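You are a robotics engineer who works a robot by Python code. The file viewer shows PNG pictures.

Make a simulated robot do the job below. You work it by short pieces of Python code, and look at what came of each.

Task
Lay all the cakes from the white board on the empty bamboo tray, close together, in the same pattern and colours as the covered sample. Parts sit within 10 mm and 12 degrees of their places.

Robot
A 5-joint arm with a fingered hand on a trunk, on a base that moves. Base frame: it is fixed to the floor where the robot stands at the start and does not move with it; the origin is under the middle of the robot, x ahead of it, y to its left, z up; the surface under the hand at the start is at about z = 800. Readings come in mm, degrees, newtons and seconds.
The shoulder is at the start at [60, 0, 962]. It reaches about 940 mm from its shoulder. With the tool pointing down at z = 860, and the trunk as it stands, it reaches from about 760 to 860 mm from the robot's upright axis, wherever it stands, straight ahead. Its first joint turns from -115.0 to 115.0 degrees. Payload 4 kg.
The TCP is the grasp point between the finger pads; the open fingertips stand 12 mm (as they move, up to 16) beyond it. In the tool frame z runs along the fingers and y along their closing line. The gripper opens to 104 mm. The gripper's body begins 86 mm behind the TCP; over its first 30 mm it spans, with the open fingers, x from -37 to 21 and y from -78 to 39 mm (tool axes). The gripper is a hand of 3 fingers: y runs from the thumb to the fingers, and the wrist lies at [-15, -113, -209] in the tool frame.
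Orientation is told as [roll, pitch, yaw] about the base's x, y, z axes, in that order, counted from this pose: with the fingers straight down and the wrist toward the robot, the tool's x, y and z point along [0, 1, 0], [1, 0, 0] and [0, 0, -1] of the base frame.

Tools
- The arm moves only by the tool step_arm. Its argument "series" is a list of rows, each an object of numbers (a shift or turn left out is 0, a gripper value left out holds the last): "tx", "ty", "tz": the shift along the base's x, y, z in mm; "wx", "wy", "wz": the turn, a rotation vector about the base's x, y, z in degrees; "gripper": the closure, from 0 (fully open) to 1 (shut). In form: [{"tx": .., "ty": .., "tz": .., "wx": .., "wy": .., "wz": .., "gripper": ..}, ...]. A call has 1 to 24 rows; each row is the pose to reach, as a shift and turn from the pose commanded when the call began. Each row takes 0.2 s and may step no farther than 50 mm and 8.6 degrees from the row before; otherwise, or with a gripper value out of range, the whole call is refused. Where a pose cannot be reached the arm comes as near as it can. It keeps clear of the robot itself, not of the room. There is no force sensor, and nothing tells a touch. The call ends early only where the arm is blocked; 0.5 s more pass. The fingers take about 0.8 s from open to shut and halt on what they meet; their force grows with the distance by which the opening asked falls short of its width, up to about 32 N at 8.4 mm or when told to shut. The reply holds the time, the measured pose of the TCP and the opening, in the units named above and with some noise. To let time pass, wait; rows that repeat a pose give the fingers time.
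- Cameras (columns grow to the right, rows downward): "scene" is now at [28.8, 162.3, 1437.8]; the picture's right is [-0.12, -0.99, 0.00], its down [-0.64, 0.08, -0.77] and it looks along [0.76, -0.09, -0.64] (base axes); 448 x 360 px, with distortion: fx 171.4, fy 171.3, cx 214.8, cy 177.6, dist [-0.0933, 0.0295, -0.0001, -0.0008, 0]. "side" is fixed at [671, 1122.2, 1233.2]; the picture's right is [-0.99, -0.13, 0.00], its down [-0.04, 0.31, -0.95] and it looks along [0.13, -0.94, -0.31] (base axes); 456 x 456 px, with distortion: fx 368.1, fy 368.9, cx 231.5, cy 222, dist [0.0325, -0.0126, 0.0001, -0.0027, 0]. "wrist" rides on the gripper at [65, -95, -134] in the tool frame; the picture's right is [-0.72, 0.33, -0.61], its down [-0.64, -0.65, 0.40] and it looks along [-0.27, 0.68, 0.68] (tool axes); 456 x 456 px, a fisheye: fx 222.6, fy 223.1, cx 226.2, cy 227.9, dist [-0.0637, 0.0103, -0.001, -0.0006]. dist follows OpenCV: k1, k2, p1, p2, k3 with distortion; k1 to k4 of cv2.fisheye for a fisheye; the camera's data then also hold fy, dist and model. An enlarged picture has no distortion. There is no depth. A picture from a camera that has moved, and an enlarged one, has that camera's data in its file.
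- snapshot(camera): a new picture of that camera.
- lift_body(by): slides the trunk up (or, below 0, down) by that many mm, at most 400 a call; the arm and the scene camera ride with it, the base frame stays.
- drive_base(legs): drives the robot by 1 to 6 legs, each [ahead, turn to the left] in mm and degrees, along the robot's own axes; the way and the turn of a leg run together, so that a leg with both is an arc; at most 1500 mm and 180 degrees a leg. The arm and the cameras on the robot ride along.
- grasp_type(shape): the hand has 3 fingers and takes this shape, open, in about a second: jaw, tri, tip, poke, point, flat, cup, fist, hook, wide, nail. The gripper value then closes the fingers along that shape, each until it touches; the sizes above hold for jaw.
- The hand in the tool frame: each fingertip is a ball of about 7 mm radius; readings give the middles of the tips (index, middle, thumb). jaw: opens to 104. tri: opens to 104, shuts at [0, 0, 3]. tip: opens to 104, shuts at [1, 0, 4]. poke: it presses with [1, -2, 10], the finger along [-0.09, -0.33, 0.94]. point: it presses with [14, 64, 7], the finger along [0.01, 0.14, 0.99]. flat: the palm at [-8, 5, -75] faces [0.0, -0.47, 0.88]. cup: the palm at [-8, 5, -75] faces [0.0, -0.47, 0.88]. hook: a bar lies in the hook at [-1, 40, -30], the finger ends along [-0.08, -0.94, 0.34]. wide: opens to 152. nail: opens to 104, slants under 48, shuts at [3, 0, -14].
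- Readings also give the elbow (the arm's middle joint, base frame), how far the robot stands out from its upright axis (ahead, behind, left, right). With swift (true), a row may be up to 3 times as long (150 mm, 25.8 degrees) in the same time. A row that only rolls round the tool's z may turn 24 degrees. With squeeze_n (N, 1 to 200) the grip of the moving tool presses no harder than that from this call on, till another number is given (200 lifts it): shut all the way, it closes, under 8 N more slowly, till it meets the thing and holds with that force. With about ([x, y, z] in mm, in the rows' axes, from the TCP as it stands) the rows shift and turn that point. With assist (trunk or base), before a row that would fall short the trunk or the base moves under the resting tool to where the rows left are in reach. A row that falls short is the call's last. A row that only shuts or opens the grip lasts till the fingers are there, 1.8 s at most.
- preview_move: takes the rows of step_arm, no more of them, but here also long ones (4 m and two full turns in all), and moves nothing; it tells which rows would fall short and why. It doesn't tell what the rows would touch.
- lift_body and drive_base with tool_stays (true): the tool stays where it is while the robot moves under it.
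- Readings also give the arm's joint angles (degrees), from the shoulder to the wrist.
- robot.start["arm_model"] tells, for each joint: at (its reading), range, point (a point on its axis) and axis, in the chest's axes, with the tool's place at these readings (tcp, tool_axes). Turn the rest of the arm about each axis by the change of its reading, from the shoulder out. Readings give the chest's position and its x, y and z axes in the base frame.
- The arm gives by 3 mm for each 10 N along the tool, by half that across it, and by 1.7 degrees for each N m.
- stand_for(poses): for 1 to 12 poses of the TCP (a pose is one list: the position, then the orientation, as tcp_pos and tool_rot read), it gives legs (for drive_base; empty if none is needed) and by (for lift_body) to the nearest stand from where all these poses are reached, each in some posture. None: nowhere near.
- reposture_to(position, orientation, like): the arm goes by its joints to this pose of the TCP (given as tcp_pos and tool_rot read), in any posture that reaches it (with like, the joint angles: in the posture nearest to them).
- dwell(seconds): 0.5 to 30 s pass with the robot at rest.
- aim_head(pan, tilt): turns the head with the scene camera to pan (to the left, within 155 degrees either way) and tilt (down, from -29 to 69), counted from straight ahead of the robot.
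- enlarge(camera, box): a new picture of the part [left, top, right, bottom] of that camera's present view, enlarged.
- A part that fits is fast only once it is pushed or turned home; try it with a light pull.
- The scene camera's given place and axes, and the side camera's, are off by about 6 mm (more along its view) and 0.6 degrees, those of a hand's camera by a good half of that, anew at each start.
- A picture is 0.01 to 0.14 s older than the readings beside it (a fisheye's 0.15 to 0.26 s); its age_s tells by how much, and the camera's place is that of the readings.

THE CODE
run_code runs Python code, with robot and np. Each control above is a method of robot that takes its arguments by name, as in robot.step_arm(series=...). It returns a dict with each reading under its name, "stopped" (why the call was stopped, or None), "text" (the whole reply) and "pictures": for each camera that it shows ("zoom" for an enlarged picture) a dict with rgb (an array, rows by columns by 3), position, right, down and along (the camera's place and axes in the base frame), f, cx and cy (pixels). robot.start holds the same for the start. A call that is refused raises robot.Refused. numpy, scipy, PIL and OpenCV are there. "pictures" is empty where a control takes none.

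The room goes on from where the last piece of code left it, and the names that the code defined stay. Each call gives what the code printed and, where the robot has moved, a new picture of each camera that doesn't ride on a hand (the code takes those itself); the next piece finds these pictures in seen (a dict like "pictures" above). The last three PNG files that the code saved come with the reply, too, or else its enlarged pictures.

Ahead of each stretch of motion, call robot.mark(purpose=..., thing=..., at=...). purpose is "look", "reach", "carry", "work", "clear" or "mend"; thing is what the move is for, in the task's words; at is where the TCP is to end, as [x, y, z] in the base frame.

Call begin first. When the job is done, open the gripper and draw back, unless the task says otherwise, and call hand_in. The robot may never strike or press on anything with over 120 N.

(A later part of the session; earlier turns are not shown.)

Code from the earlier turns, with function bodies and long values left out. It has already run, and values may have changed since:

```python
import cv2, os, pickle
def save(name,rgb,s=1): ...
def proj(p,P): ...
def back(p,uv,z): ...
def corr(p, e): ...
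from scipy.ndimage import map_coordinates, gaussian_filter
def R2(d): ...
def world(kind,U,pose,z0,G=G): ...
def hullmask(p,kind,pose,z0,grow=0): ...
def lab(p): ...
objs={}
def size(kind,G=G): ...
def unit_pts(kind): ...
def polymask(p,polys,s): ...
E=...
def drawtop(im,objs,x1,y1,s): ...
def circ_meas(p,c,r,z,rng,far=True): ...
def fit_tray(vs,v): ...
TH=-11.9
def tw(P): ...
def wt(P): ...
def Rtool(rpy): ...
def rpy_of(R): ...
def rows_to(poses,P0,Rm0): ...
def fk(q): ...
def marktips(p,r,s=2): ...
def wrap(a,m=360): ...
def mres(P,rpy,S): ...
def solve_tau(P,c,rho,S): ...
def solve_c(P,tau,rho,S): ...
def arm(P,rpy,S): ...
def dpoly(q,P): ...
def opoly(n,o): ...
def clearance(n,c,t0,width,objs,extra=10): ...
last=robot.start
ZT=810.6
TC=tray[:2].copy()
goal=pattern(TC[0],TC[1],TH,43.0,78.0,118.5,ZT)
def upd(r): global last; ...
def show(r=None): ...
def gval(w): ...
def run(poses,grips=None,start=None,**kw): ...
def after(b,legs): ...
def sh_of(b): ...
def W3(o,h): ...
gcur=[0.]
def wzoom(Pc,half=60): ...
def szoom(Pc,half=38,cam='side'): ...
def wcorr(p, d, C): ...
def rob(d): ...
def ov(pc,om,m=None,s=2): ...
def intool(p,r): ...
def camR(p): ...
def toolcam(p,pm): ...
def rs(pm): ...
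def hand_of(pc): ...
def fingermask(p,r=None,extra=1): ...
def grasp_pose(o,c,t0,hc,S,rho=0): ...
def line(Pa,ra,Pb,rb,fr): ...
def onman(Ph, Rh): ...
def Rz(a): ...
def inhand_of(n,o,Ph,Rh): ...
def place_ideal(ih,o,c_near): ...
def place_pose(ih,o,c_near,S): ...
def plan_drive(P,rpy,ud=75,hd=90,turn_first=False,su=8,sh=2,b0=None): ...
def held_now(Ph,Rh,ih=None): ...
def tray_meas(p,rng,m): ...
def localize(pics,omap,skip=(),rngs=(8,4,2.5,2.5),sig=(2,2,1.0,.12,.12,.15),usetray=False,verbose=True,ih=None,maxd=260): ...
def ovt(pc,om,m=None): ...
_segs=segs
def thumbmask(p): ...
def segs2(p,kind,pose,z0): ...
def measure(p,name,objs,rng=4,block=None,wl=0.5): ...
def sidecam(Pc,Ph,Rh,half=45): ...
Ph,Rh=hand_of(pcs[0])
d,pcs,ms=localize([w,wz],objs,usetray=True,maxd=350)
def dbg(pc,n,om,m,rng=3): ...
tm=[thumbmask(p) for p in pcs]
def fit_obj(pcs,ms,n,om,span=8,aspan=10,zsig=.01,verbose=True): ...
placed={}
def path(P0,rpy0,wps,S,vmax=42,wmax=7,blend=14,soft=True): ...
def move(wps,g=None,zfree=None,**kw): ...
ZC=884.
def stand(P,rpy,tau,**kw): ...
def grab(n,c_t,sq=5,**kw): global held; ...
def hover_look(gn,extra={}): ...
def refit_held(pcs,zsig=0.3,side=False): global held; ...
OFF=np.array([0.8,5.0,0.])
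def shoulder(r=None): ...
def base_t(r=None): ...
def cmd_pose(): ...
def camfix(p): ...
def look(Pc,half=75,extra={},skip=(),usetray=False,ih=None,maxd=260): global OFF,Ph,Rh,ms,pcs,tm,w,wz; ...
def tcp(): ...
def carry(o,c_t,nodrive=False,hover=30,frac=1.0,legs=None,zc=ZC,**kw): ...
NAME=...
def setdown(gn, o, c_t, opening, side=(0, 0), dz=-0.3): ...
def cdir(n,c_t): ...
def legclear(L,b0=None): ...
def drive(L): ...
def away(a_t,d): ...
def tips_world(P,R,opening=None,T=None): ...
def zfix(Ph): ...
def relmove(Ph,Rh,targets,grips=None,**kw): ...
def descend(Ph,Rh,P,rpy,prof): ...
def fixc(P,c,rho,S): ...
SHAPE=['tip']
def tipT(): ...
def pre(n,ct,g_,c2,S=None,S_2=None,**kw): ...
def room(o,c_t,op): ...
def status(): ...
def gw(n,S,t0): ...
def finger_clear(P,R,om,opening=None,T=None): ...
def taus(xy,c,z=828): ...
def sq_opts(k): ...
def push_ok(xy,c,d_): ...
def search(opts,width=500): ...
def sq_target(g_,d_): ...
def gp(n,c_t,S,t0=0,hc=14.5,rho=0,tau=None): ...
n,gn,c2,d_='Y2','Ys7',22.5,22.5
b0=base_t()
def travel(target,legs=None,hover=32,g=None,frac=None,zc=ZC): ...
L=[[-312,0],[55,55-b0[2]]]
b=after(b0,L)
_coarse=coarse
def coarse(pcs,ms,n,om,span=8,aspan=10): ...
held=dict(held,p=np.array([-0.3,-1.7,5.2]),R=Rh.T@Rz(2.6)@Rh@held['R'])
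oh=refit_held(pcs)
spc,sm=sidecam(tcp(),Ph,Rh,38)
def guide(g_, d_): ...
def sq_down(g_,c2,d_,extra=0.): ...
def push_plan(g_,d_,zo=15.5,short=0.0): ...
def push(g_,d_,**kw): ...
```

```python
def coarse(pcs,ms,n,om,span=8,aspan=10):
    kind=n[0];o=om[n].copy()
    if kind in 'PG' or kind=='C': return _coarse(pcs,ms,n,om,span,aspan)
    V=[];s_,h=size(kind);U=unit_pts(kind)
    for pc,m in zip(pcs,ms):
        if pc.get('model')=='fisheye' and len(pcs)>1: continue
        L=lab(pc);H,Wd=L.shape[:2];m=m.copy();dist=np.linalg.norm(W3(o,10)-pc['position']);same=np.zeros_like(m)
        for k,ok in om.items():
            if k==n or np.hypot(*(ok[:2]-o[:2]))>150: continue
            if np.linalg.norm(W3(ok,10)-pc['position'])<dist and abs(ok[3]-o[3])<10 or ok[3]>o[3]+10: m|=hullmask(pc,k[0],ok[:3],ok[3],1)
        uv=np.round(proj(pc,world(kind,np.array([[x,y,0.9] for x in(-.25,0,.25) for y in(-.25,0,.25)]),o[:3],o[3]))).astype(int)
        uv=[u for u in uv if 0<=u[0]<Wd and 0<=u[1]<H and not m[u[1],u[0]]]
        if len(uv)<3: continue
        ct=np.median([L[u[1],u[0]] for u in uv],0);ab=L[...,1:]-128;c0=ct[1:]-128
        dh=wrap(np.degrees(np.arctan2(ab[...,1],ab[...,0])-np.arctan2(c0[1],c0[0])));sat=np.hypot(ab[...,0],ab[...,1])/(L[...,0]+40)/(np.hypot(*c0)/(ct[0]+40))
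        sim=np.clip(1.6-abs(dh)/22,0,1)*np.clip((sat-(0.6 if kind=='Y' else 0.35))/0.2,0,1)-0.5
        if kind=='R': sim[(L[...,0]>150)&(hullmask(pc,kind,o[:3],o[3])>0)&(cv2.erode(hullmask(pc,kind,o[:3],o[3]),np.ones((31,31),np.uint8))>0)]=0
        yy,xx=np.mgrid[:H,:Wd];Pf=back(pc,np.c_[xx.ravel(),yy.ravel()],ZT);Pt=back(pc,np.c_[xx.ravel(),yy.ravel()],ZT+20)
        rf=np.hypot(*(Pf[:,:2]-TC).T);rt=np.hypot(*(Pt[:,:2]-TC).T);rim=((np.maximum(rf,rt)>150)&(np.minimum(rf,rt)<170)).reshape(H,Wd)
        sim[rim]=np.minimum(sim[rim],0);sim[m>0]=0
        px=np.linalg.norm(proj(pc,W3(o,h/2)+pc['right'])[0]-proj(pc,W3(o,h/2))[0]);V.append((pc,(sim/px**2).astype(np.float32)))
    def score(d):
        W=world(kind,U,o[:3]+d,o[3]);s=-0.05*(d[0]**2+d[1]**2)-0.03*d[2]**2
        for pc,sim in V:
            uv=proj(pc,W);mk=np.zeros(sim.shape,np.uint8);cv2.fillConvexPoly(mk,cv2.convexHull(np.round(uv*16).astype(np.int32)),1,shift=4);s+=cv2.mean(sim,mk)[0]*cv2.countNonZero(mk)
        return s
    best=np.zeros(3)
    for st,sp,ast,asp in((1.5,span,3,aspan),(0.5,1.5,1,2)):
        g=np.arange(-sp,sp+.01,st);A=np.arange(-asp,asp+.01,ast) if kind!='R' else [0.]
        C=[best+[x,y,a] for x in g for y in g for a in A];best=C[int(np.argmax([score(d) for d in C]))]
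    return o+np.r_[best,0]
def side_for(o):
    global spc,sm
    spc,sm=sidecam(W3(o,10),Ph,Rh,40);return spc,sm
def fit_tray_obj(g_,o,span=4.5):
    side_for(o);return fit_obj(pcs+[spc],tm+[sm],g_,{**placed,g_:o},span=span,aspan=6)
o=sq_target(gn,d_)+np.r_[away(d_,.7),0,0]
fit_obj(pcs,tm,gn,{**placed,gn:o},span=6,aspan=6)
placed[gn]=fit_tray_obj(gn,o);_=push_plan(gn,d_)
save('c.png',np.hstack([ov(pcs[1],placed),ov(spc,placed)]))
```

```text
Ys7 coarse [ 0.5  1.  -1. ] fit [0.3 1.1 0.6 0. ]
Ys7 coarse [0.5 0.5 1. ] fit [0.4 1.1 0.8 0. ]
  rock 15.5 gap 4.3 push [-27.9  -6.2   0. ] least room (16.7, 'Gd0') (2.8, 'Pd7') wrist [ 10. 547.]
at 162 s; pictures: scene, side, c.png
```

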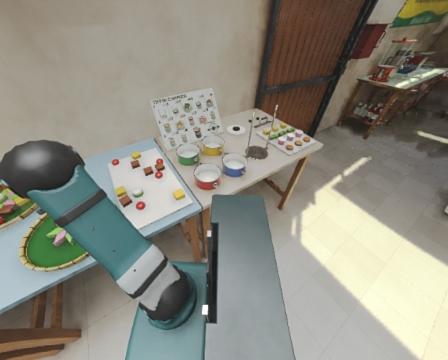

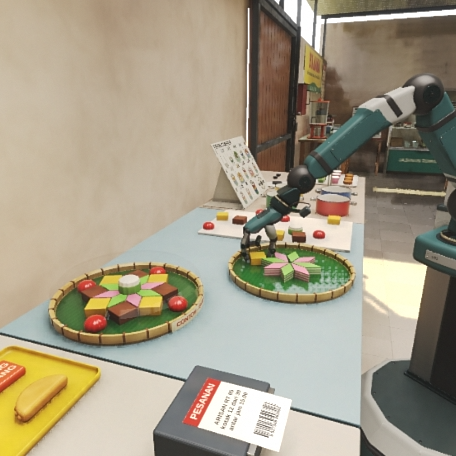

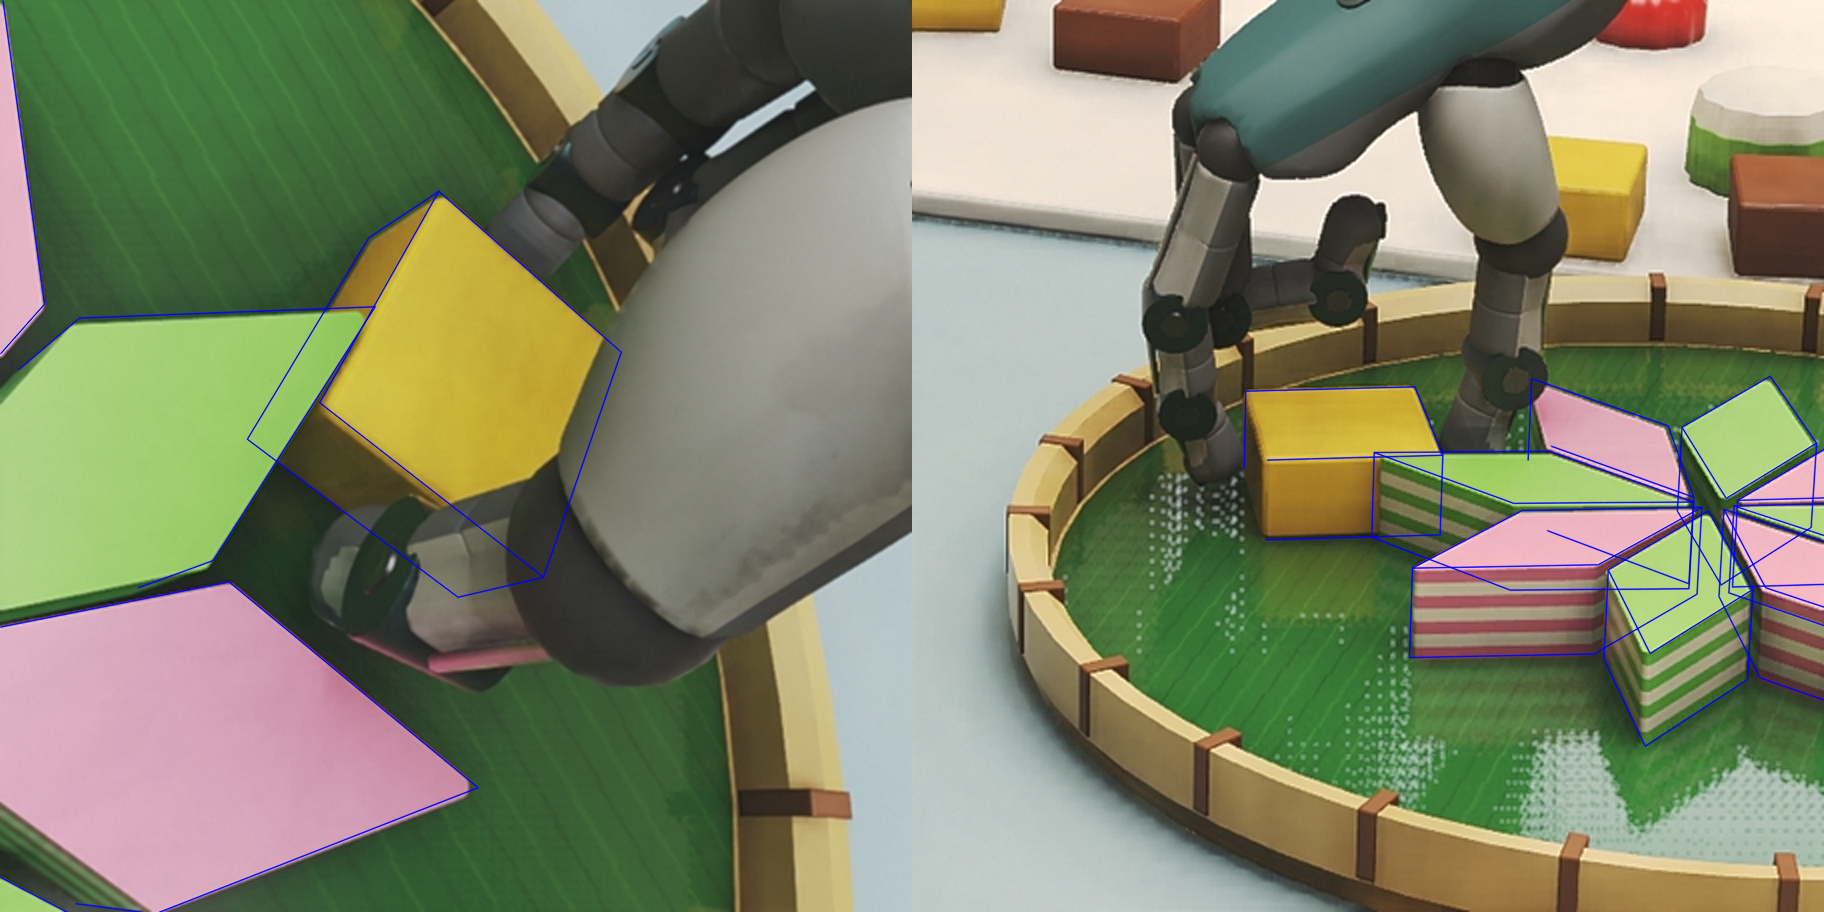

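```python
def push(g_,d_,**kw):
    ps,e=push_plan(g_,d_,**kw)
    robot.mark(purpose='work',thing='push the '+NAME[g_[0]]+' into its notch',at=(ps[-1][0]-OFF).round().tolist())
    relmove(Ph,Rh,ps)
    o=goal[g_];placed.pop(g_);look(W3(o,12),usetray=True,extra={g_:o},skip=[g_]);print('  hand-plan',(Ph-ps[-1][0]).round(1))
    placed[g_]=fit_tray_obj(g_,o,6);print('  along, across',((placed[g_]-o)[:2]@e).round(1),((placed[g_]-o)[:2]@guide(g_,d_)).round(1))
    save('c.png',np.hstack([ov(pcs[1],placed),ov(spc,placed)]))
push(gn,d_)
```

```text
rock 15.5 gap 4.3 push [-27.9  -6.2   0. ] least room (16.7, 'Gd0') (2.8, 'Pd7') wrist [ 10. 547.]
  look d [ 1.7  0.7 -1.4] hand [692.3 178.6 837.6] [-0.6 15.4 11.5] - cmd [ 1.9 -0.2 -1. ] OFF [1.9 4.9]
  hand-plan [ 2.2 -0.2 -0.6]
Ys7 coarse [ 1.  -1.5 -1. ] fit [ 1.2 -0.5  0.2  0. ]
  along, across 1.1 0.7
at 164 s; pictures: scene, side, c.png
```

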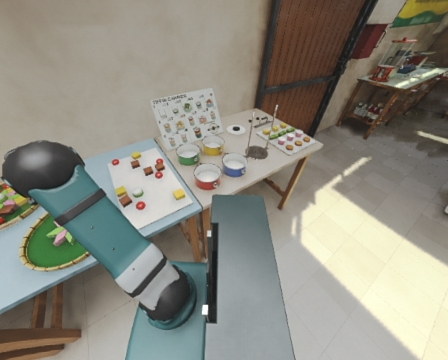

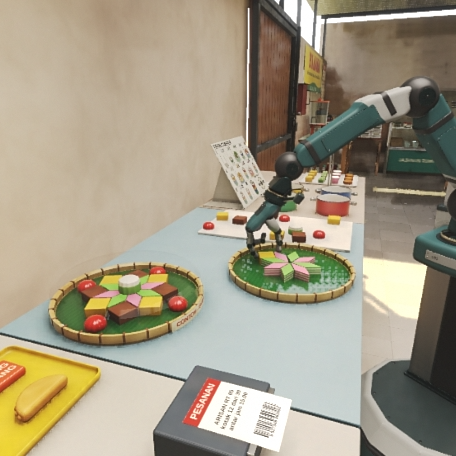

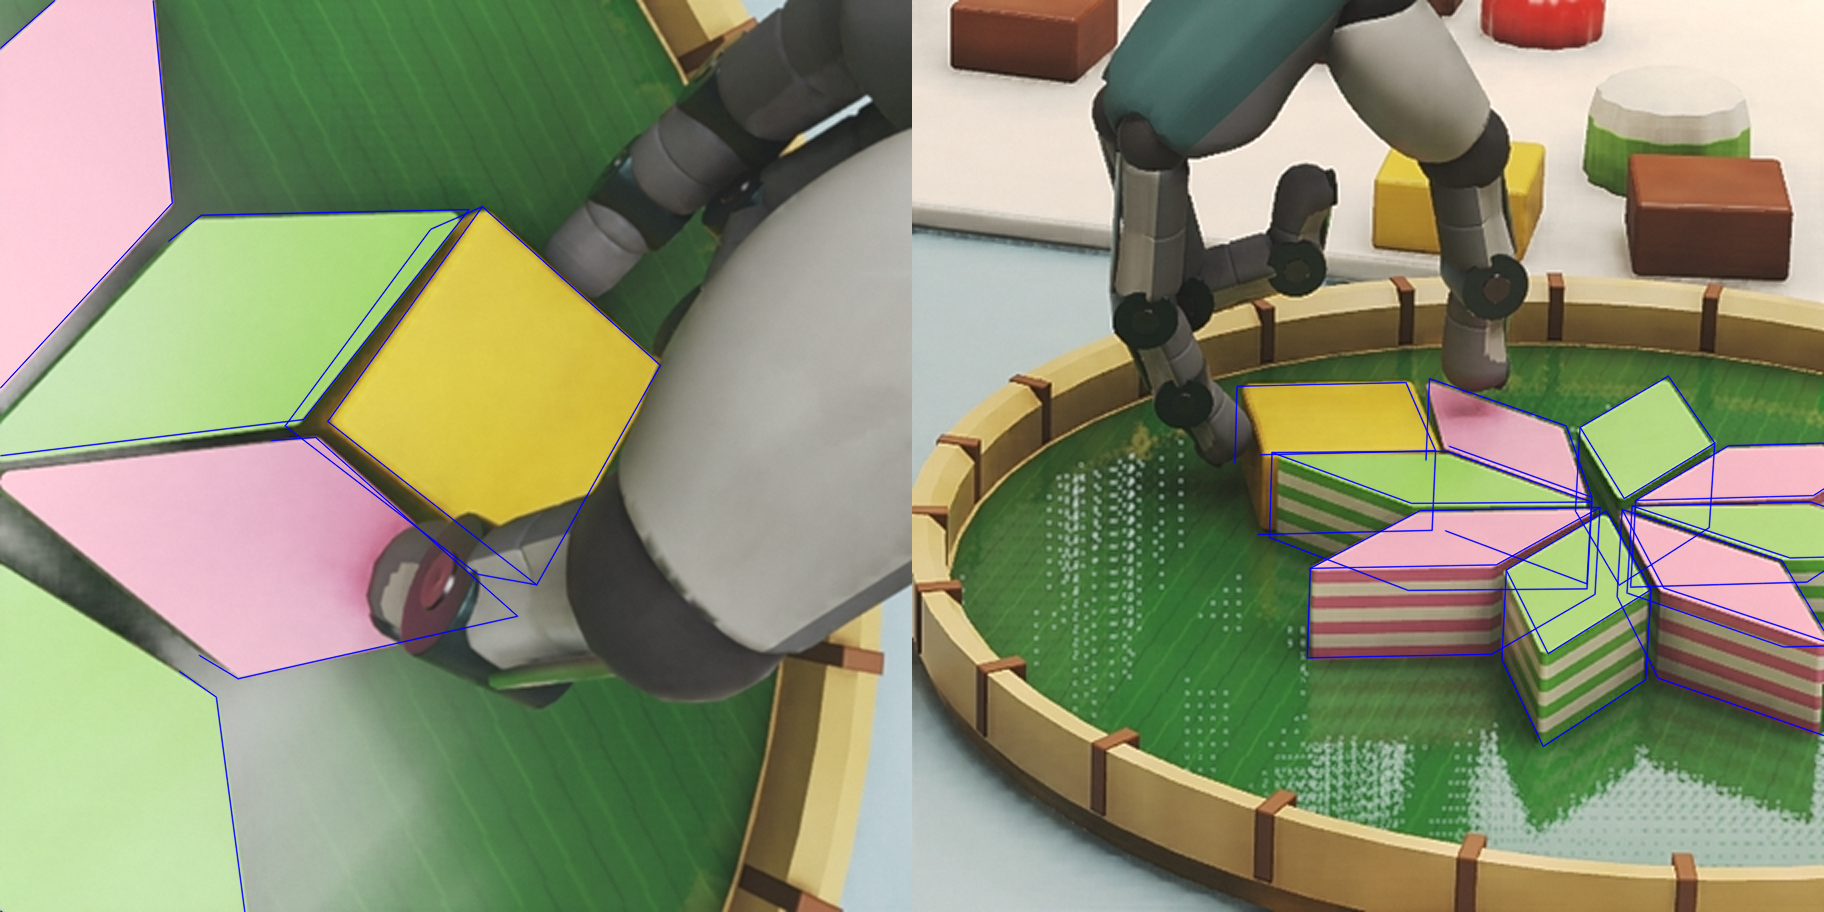

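```python
OFF=np.array([0.3,4.8,0.]);placed[gn][:2]-=away(d_,1.3)
RET=[np.r_[away(d_,3.5),4.]]
_move=move
def move(wps,g=None,zfree=None,**kw):
    if RET[0] is not None:
        Pc,Rc=cmd_pose();r=rpy_of(Rc);v=RET[0];RET[0]=None
        wps=[(Pc+v,r[0],r[1]),(np.r_[wps[0][0][:2]+v[:2],wps[0][0][2]],wps[0][1],wps[0][2])]+list(wps[1:])
    return _move(wps,g,zfree,**kw)
def push(g_,d_,**kw):
    global OFF
    ps,e=push_plan(g_,d_,**kw);off0=OFF.copy()
    robot.mark(purpose='work',thing='push the '+NAME[g_[0]]+' into its notch',at=(ps[-1][0]-OFF).round().tolist())
    relmove(Ph,Rh,ps+[ps[-1]])
    o=goal[g_];placed.pop(g_);look(W3(o,12),usetray=True,extra={g_:o},skip=[g_]);print('  hand-plan',(Ph-ps[-1][0]).round(1));OFF=(OFF+off0)/2
    placed[g_]=fit_tray_obj(g_,o,6);print('  along, across',((placed[g_]-o)[:2]@e).round(1),((placed[g_]-o)[:2]@guide(g_,d_)).round(1))
    save('c.png',np.hstack([ov(pcs[1],placed),ov(spc,placed)]));RET[0]=np.r_[e*3.5,4.]
def fetch(n,L=None,opening=53,**kw):
    S=shoulder() if not L else sh_of(after(base_t(),L));P,rpy=gp(n,0,S,**kw)
    robot.mark(purpose='reach',thing=NAME[n[0]]+' on the white board',at=(P-OFF).round().tolist())
    travel(lambda S:gp(n,0,S,**kw),L,g=gval(opening));grab(n,0,**kw)
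n,gn='R1','Rr6';kw=dict(tau=5,hc=11.5)
pre(n,0,gn,0,**kw)
fetch(n,**kw)
```

```text
R1 [  5.    0.  -18.6] psi -0.1 q1 55.4 wrist 660 tilt change 0.0 place wrist [  3. 353.]
   pick room [(84.2, 'Y1'), (71.1, 'B1')] place room [(36.9, 'Gd6'), (45.0, 'Gd6')]
  target [901.3 -76.1 826.8] [  5.    0.  -18.6] wrist [-12. 660.]
  look d [ 1.5 -3.   2.4] hand [901.2 -78.  861.7] [  4.9   0.  -18.5] - cmd [-0.2 -1.4  3.3] OFF [0.1 3.4]
R1 coarse [-1.5 -2.5  0. ] fit [-1.1 -1.7 -0.  -0. ]
  off 0.1 corr [ -0.9   0.2 -34.9] [  5.    0.  -18.6]
  width 31.0 [[-0.6, 23.9, 4.0], [-8.9, -2.2, -53.0], [-0.1, -25.1, 2.8]]
  look d [ 2.1  0.7 -0.6] hand [900.6 -76.2 827.3] [  5.    0.  -18.4] - cmd [0.6 1.1 0.3] OFF [0.8 4.5]
  hand-plan [0.3 1.6 0.5]
R1 coarse [-1.  2.  0.] fit [-0.4  2.4 -0.   0. ]
  in hand [ 0.5 -1.   4.7]
at 169 s; pictures: scene, side, a.png
```

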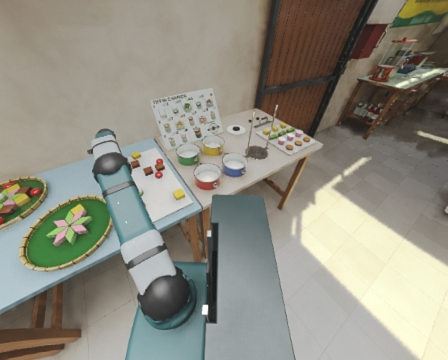

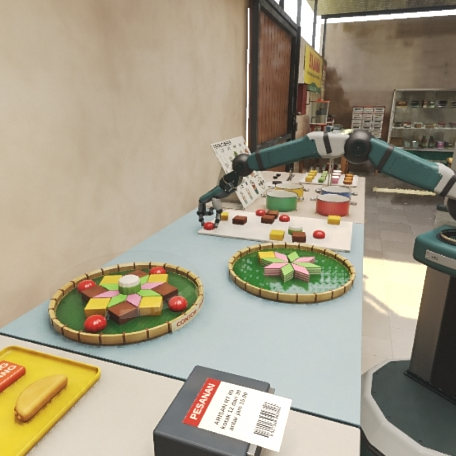

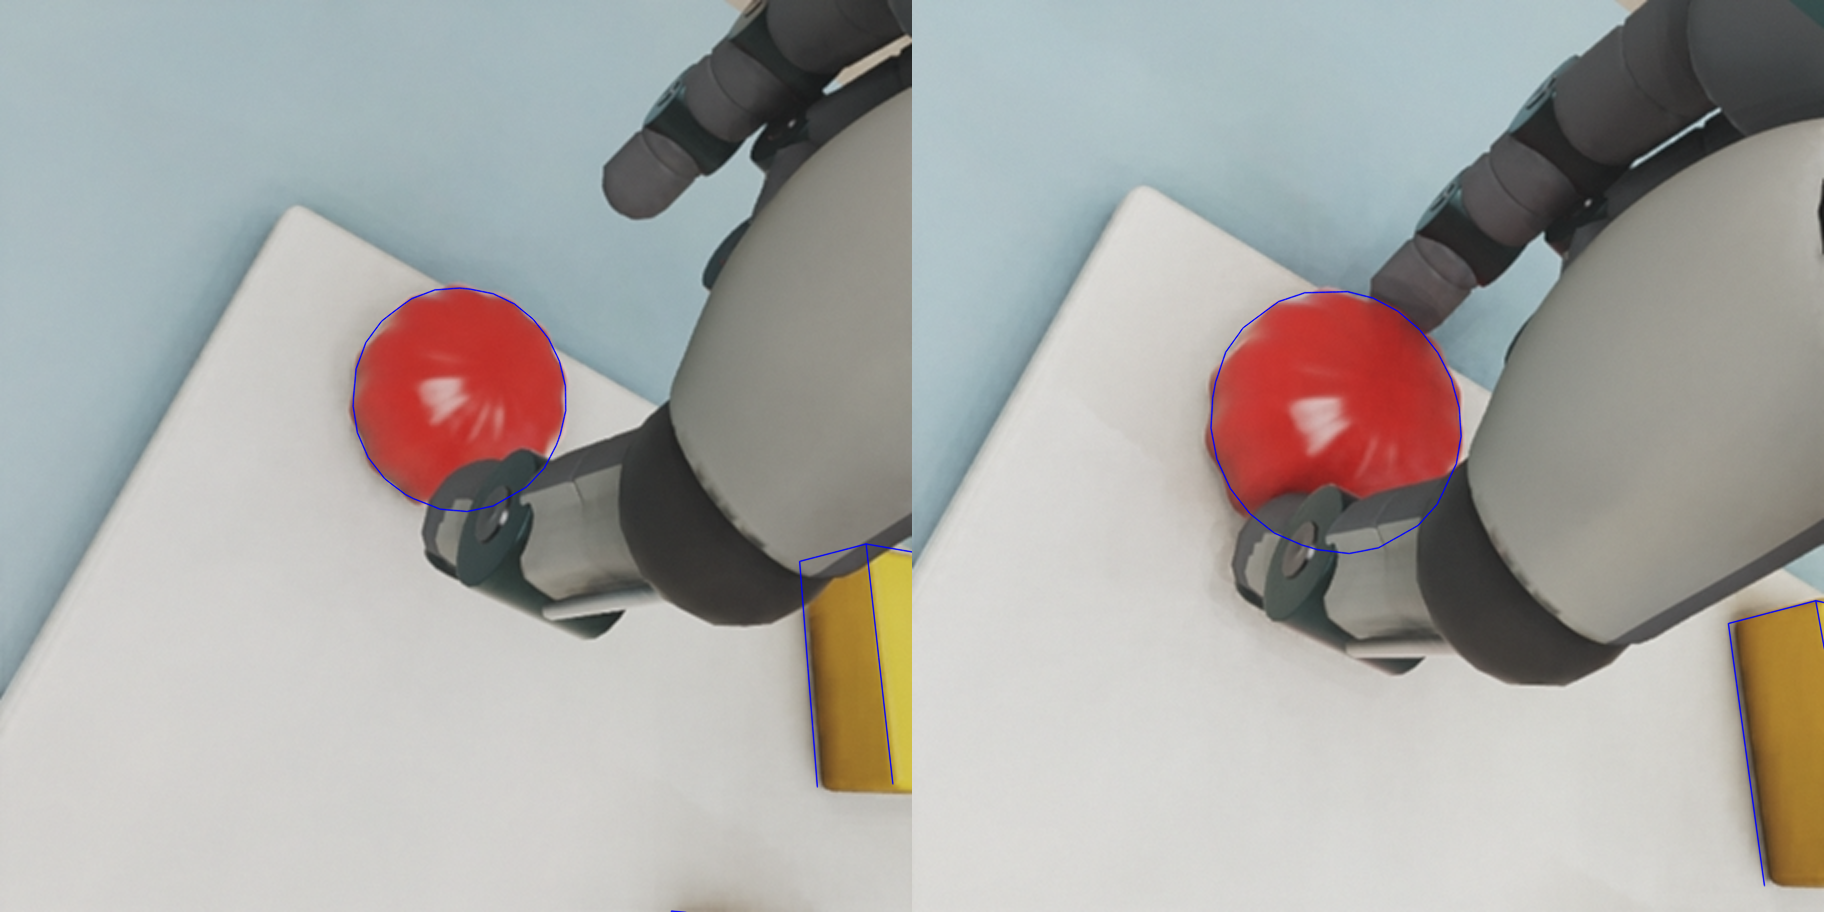

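```python
def setdown(gn,o,c_t,opening,side=(0,0),dz=-0.3):
    P,rpy,dt=place_pose(held,o,c_t+TH,onman(Ph,Rh)[0]);assert np.hypot(*(P-Ph)[:2])<8 and abs(dt)<8
    P=P+[0,0,dz];sd=np.r_[side,0];ps=descend(Ph,Rh,P,rpy,((0.9,0.1),(1,0.4),(1,0.72),(1,0.92),(1,1)))
    ps=[(p+sd*f,R) for (p,R),f in zip(ps,(0.9,1,1,0.4,0))]
    relmove(Ph,Rh,ps+[ps[-1]],[None]*5+[gval(opening)]);gcur[0]=gval(opening)
    look(W3(o,12),usetray=True,extra={gn:o},skip=[gn]);print('  hand-plan',(Ph-P).round(1),'width',last['grip_width'])
    placed[gn]=fit_tray_obj(gn,o)
    save('c.png',np.hstack([ov(pcs[1],placed),ov(spc,placed)]))
carry(goal[gn],9,nodrive=True);print(last['grip_width'],held['p'].round(1));room(goal[gn],9,48)
side_for(held_now(Ph,Rh));save('c.png',ov(spc,{**placed,n:held_now(Ph,Rh)}))
```

```text
target [602.9 106.2 826.2] [ 5.   0.  -3.9] wrist [  3. 353.]
  look d [-0.  -1.  -0.3] hand [600.7 106.5 856.1] [ 4.9 -0.2 -3.7] - cmd [-1.7  0.7  0. ] OFF [-0.9  5.2]
R1 coarse [ 4.5 -5.5  0. ] fit [ 4.9 -8.3 -0.  -0. ]
  tilt change 0.0 corr [ -2.9   8.  -29.8]
0.0 [-7.5  4.4  4.1]
  room [(20.5, 'Gd6'), (27.8, 'Gd6')] [(26.7, 'Gd6'), (44.7, 'Gd6')]
at 173 s; pictures: scene, side, b.png, c.png
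```

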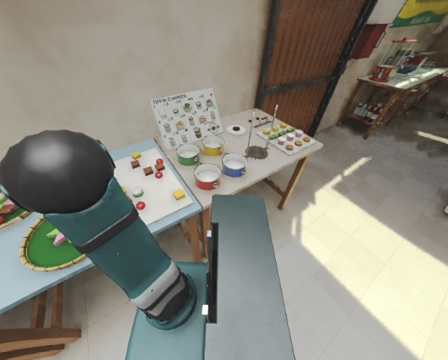

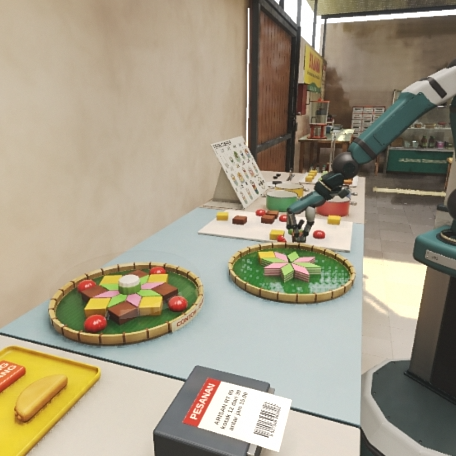

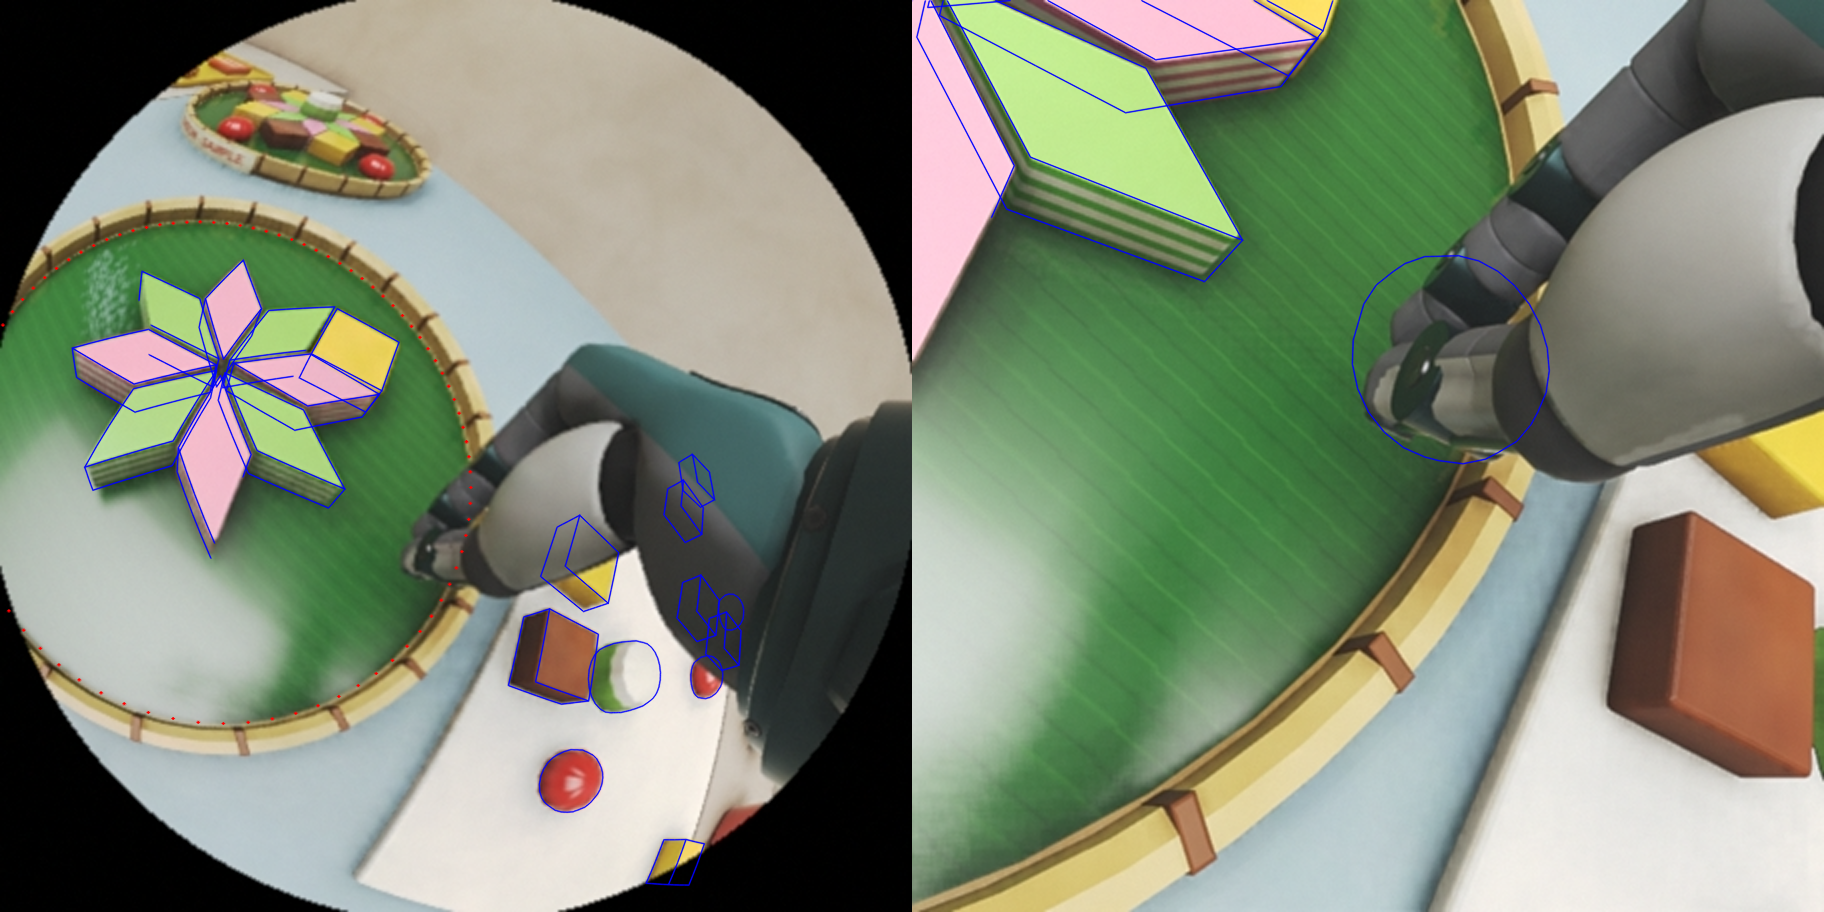

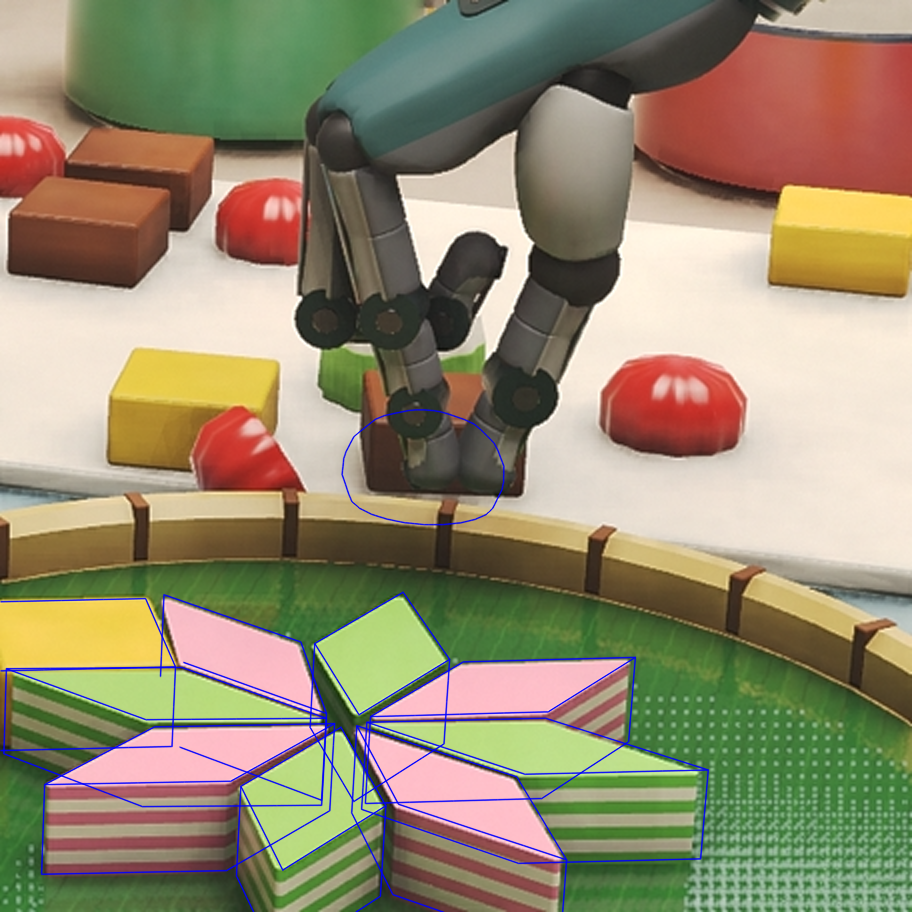

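```python
held=None
Pg=np.array([650,35,815.])
s1=szoom(Pg,38);s2=szoom(Pg,37,'scene')
save('a.png',np.hstack([ov(corr(s1,E[1]),objs),np.pad(cv2.resize(s2['rgb'],None,fx=2,fy=2,interpolation=cv2.INTER_CUBIC),((0,912-716),(0,0),(0,0)))]))
s3=szoom(Pg,16,'scene');save('b.png',s3['rgb'],2)
s4=szoom(np.array([850,-80,815.]),60);save('c.png',ov(corr(s4,E[1]),objs))
```

```text
at 173 s; pictures: a.png, b.png, c.png
```

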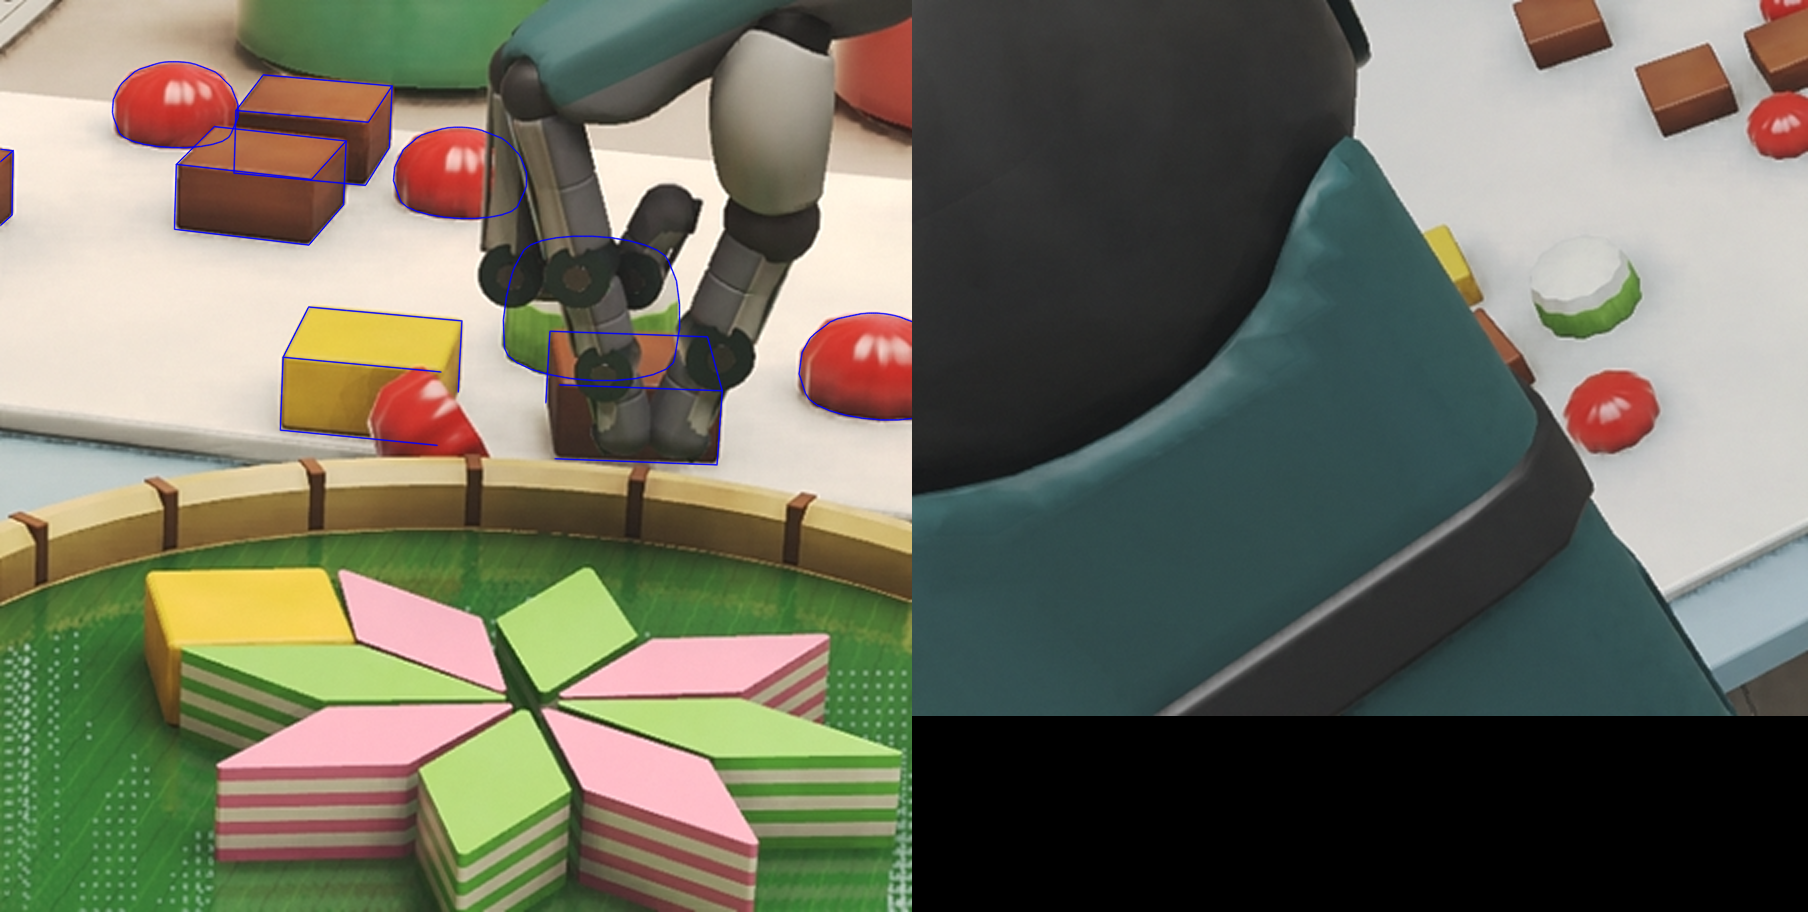

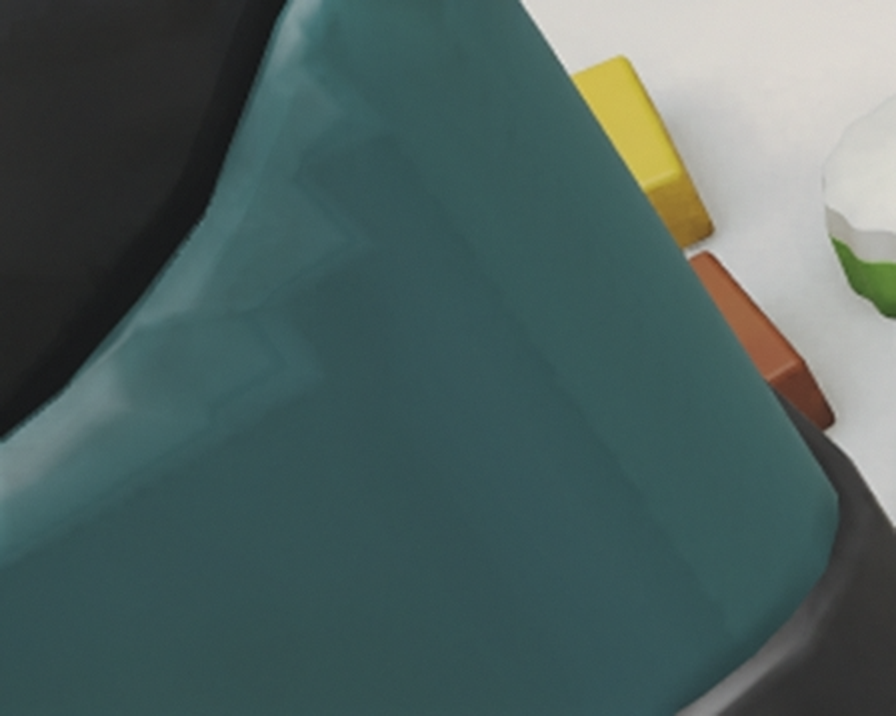

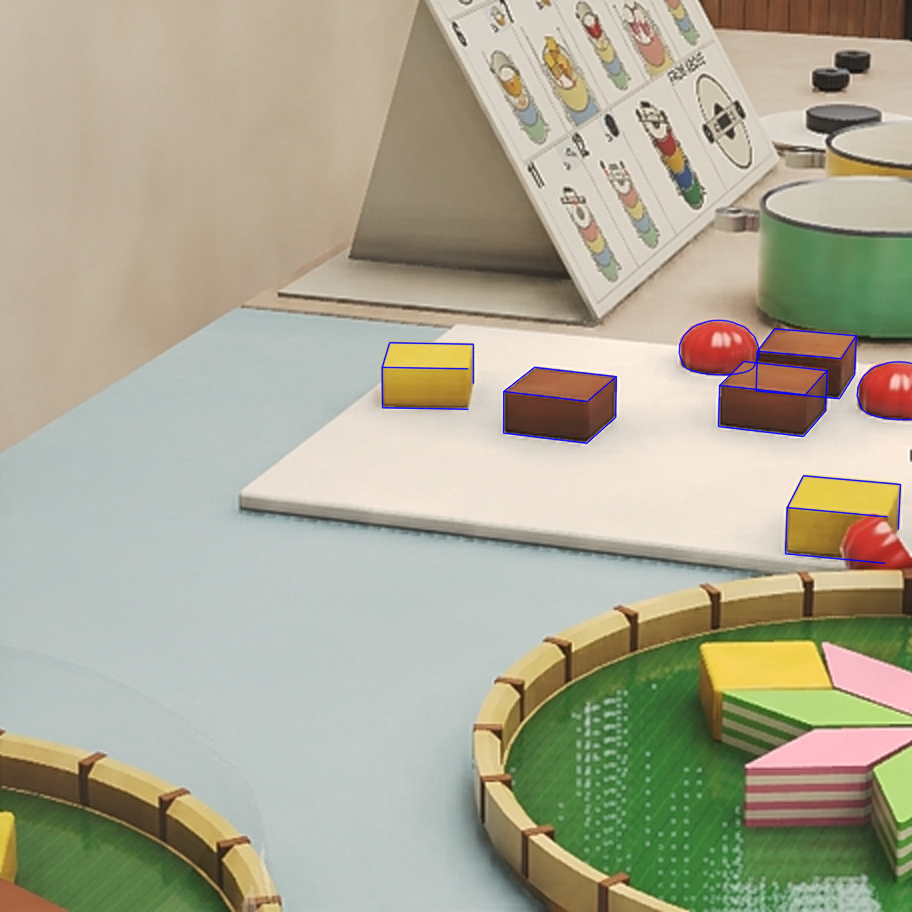

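```python
Pr=np.array([647,40,818.])
zs=szoom(Pr,22,cam='side'); save('a.png',zs['rgb'],1)
zc_=szoom(Pr,40,cam='scene'); save('b.png',zc_['rgb'],1)
ww=robot.snapshot(camera='wrist')['pictures']['wrist']; save('c.png',ww['rgb'],2)
print(zs['rgb'].shape,zc_['rgb'].shape)
```

```text
(456, 456, 3) (358, 448, 3)
at 173 s; pictures: a.png, b.png, c.png
```

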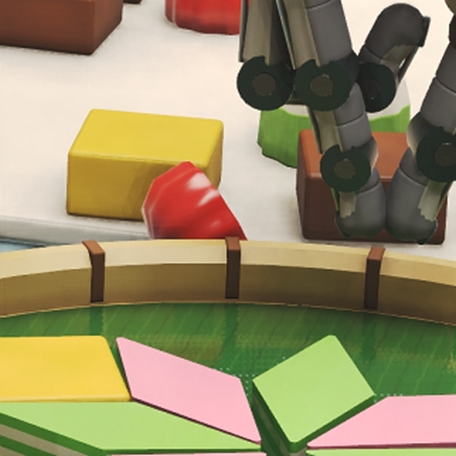

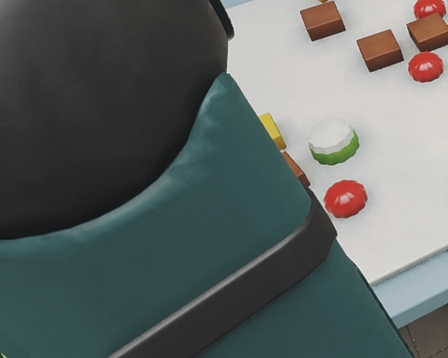

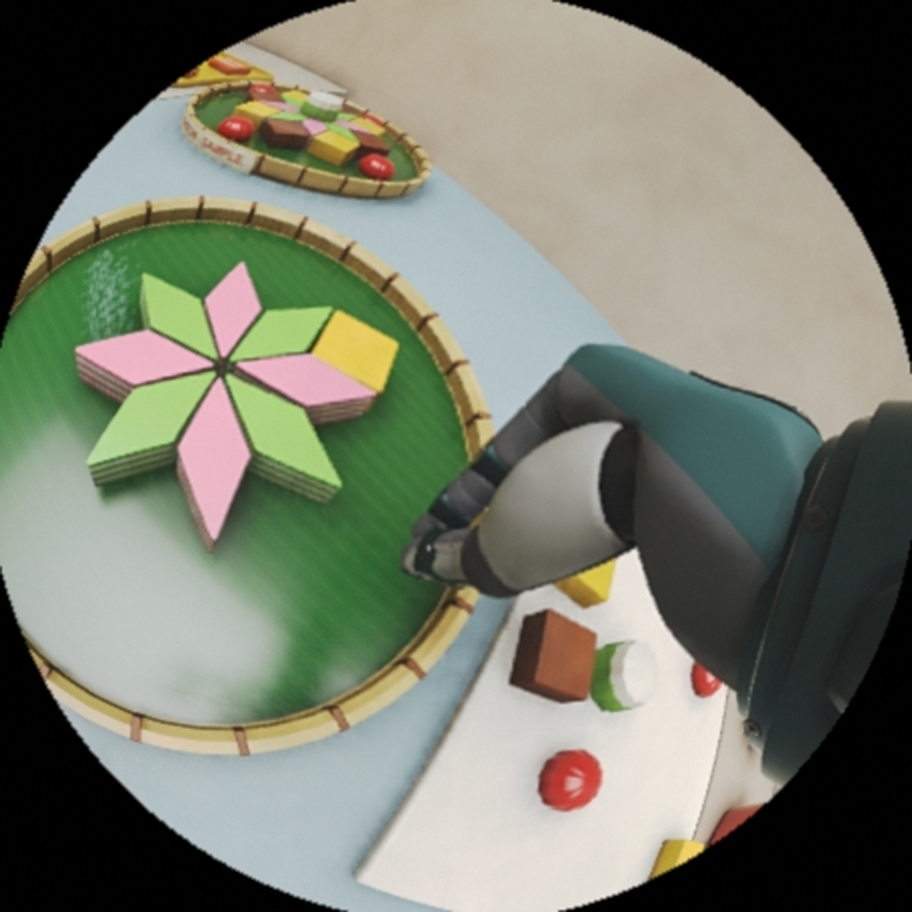

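```python
GREFR=np.array([-2.0,0.3,3.7])
def gp(n,c_t,S,t0=0,hc=14.5,rho=0,tau=None):
    if n[0] in 'YB': return grasp_pose(objs[n],cdir(n,c_t),t0,hc,S,rho)
    o=objs[n];Gp=W3(o,hc);P=Gp.copy()
    for i in range(3): c=solve_c(P,tau,rho,S);P=Gp-Rtool([tau,rho,c])@GREFR
    return P,[tau,rho,solve_c(P,tau,rho,S)]
SHAPE[0]='jaw'
for tau in (-8,-5,0,3,5,8):
    pre('R4',0,'Rr6',9,tau=tau,hc=9)
print(base_t(),shoulder(),tw(shoulder()))
SHAPE[0]='tip'
```

```text
R4 [-8.   0.  -5.1] psi -3.6 q1 58.9 wrist 294 tilt change 0.0 place wrist [  5. 356.]
   pick room [(2.2, 'B4'), (5.4, 'C1'), (72.9, 'B4')] place room [(21.2, 'Gd6'), (37.1, 'Gd6'), (51.0, 'Gd6')]
R4 [-5.   0.  -9.4] psi -4.1 q1 59.4 wrist 295 tilt change 0.0 place wrist [  4. 357.]
   pick room [(5.6, 'B4'), (4.8, 'C1'), (72.1, 'B4')] place room [(23.4, 'Gd6'), (39.1, 'Gd6'), (49.5, 'Gd6')]
R4 [  0.    0.  -16.8] psi -4.9 q1 60.2 wrist 295 tilt change 0.0 place wrist [  4. 357.]
   pick room [(7.2, 'C1'), (5.7, 'C1'), (70.6, 'B4')] place room [(27.1, 'Gd6'), (42.2, 'Gd6'), (46.9, 'Gd6')]
R4 [  3.    0.  -21.2] psi -5.4 q1 60.6 wrist 293 tilt change 0.0 place wrist [  3. 355.]
   pick room [(5.6, 'C1'), (7.1, 'C1'), (69.5, 'B4')] place room [(29.4, 'Gd6'), (44.0, 'Gd6'), (45.3, 'Gd6')]
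R4 [  5.    0.  -24.1] psi -5.7 q1 60.9 wrist 291 tilt change 0.0 place wrist [  3. 353.]
   pick room [(5.1, 'C1'), (8.3, 'C1'), (68.7, 'B4')] place room [(30.8, 'Gd6'), (45.1, 'Gd6'), (44.2, 'Gd6')]
R4 [  8.    0.  -28.4] psi -6.1 q1 61.3 wrist 288 tilt change 0.0 place wrist [  3. 350.]
   pick room [(4.8, 'C1'), (10.6, 'C1'), (67.5, 'B4')] place room [(32.9, 'Gd6'), (46.7, 'Gd6'), (42.4, 'Gd6')]
[89.53435096 43.42661238 55.2548604 ] [140.19091612  65.2209725  962.        ] [[123.72923354  92.72726127]]
at 173 s; pictures: none, as the robot has not moved
```

```python
kw=dict(tau=0,hc=9)
P,rpy=gp('R4',0,shoulder(),**kw)
robot.mark(purpose='reach',thing='red cake on the white board',at=(P-OFF).round().tolist())
upd(robot.grasp_type(shape='jaw'));SHAPE[0]='jaw';gcur[0]=0.0
travel(lambda S:gp('R4',0,S,**kw),None,g=gval(51),zc=874)
look(W3(objs['R4'],15),skip=[])
save('a.png',ov(pcs[0],{**objs,**placed}))
w1,wz1=wzoom(Pr-OFF,40);save('b.png',wz1['rgb'],2)
zs=szoom(Pr,22,cam='side'); save('c.png',zs['rgb'],2)
print(last['fingertips'],last['grip_width'])
```

```text
target [526.8 -35.7 824.3] [  0.    0.  -16.8] wrist [-17. 295.]
  look d [ 1.4 -2.4  1.2] hand [528.  -36.3 858.7] [  0.1  -0.1 -16.7] - cmd [ 0.8 -1.2  2.5] OFF [-0.2  4. ]
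[[6.0, 33.4, 3.8], [-11.7, 33.9, 3.9], [-0.1, -33.9, 3.0]] 50.8
at 176 s; pictures: scene, side, a.png, b.png, c.png
```

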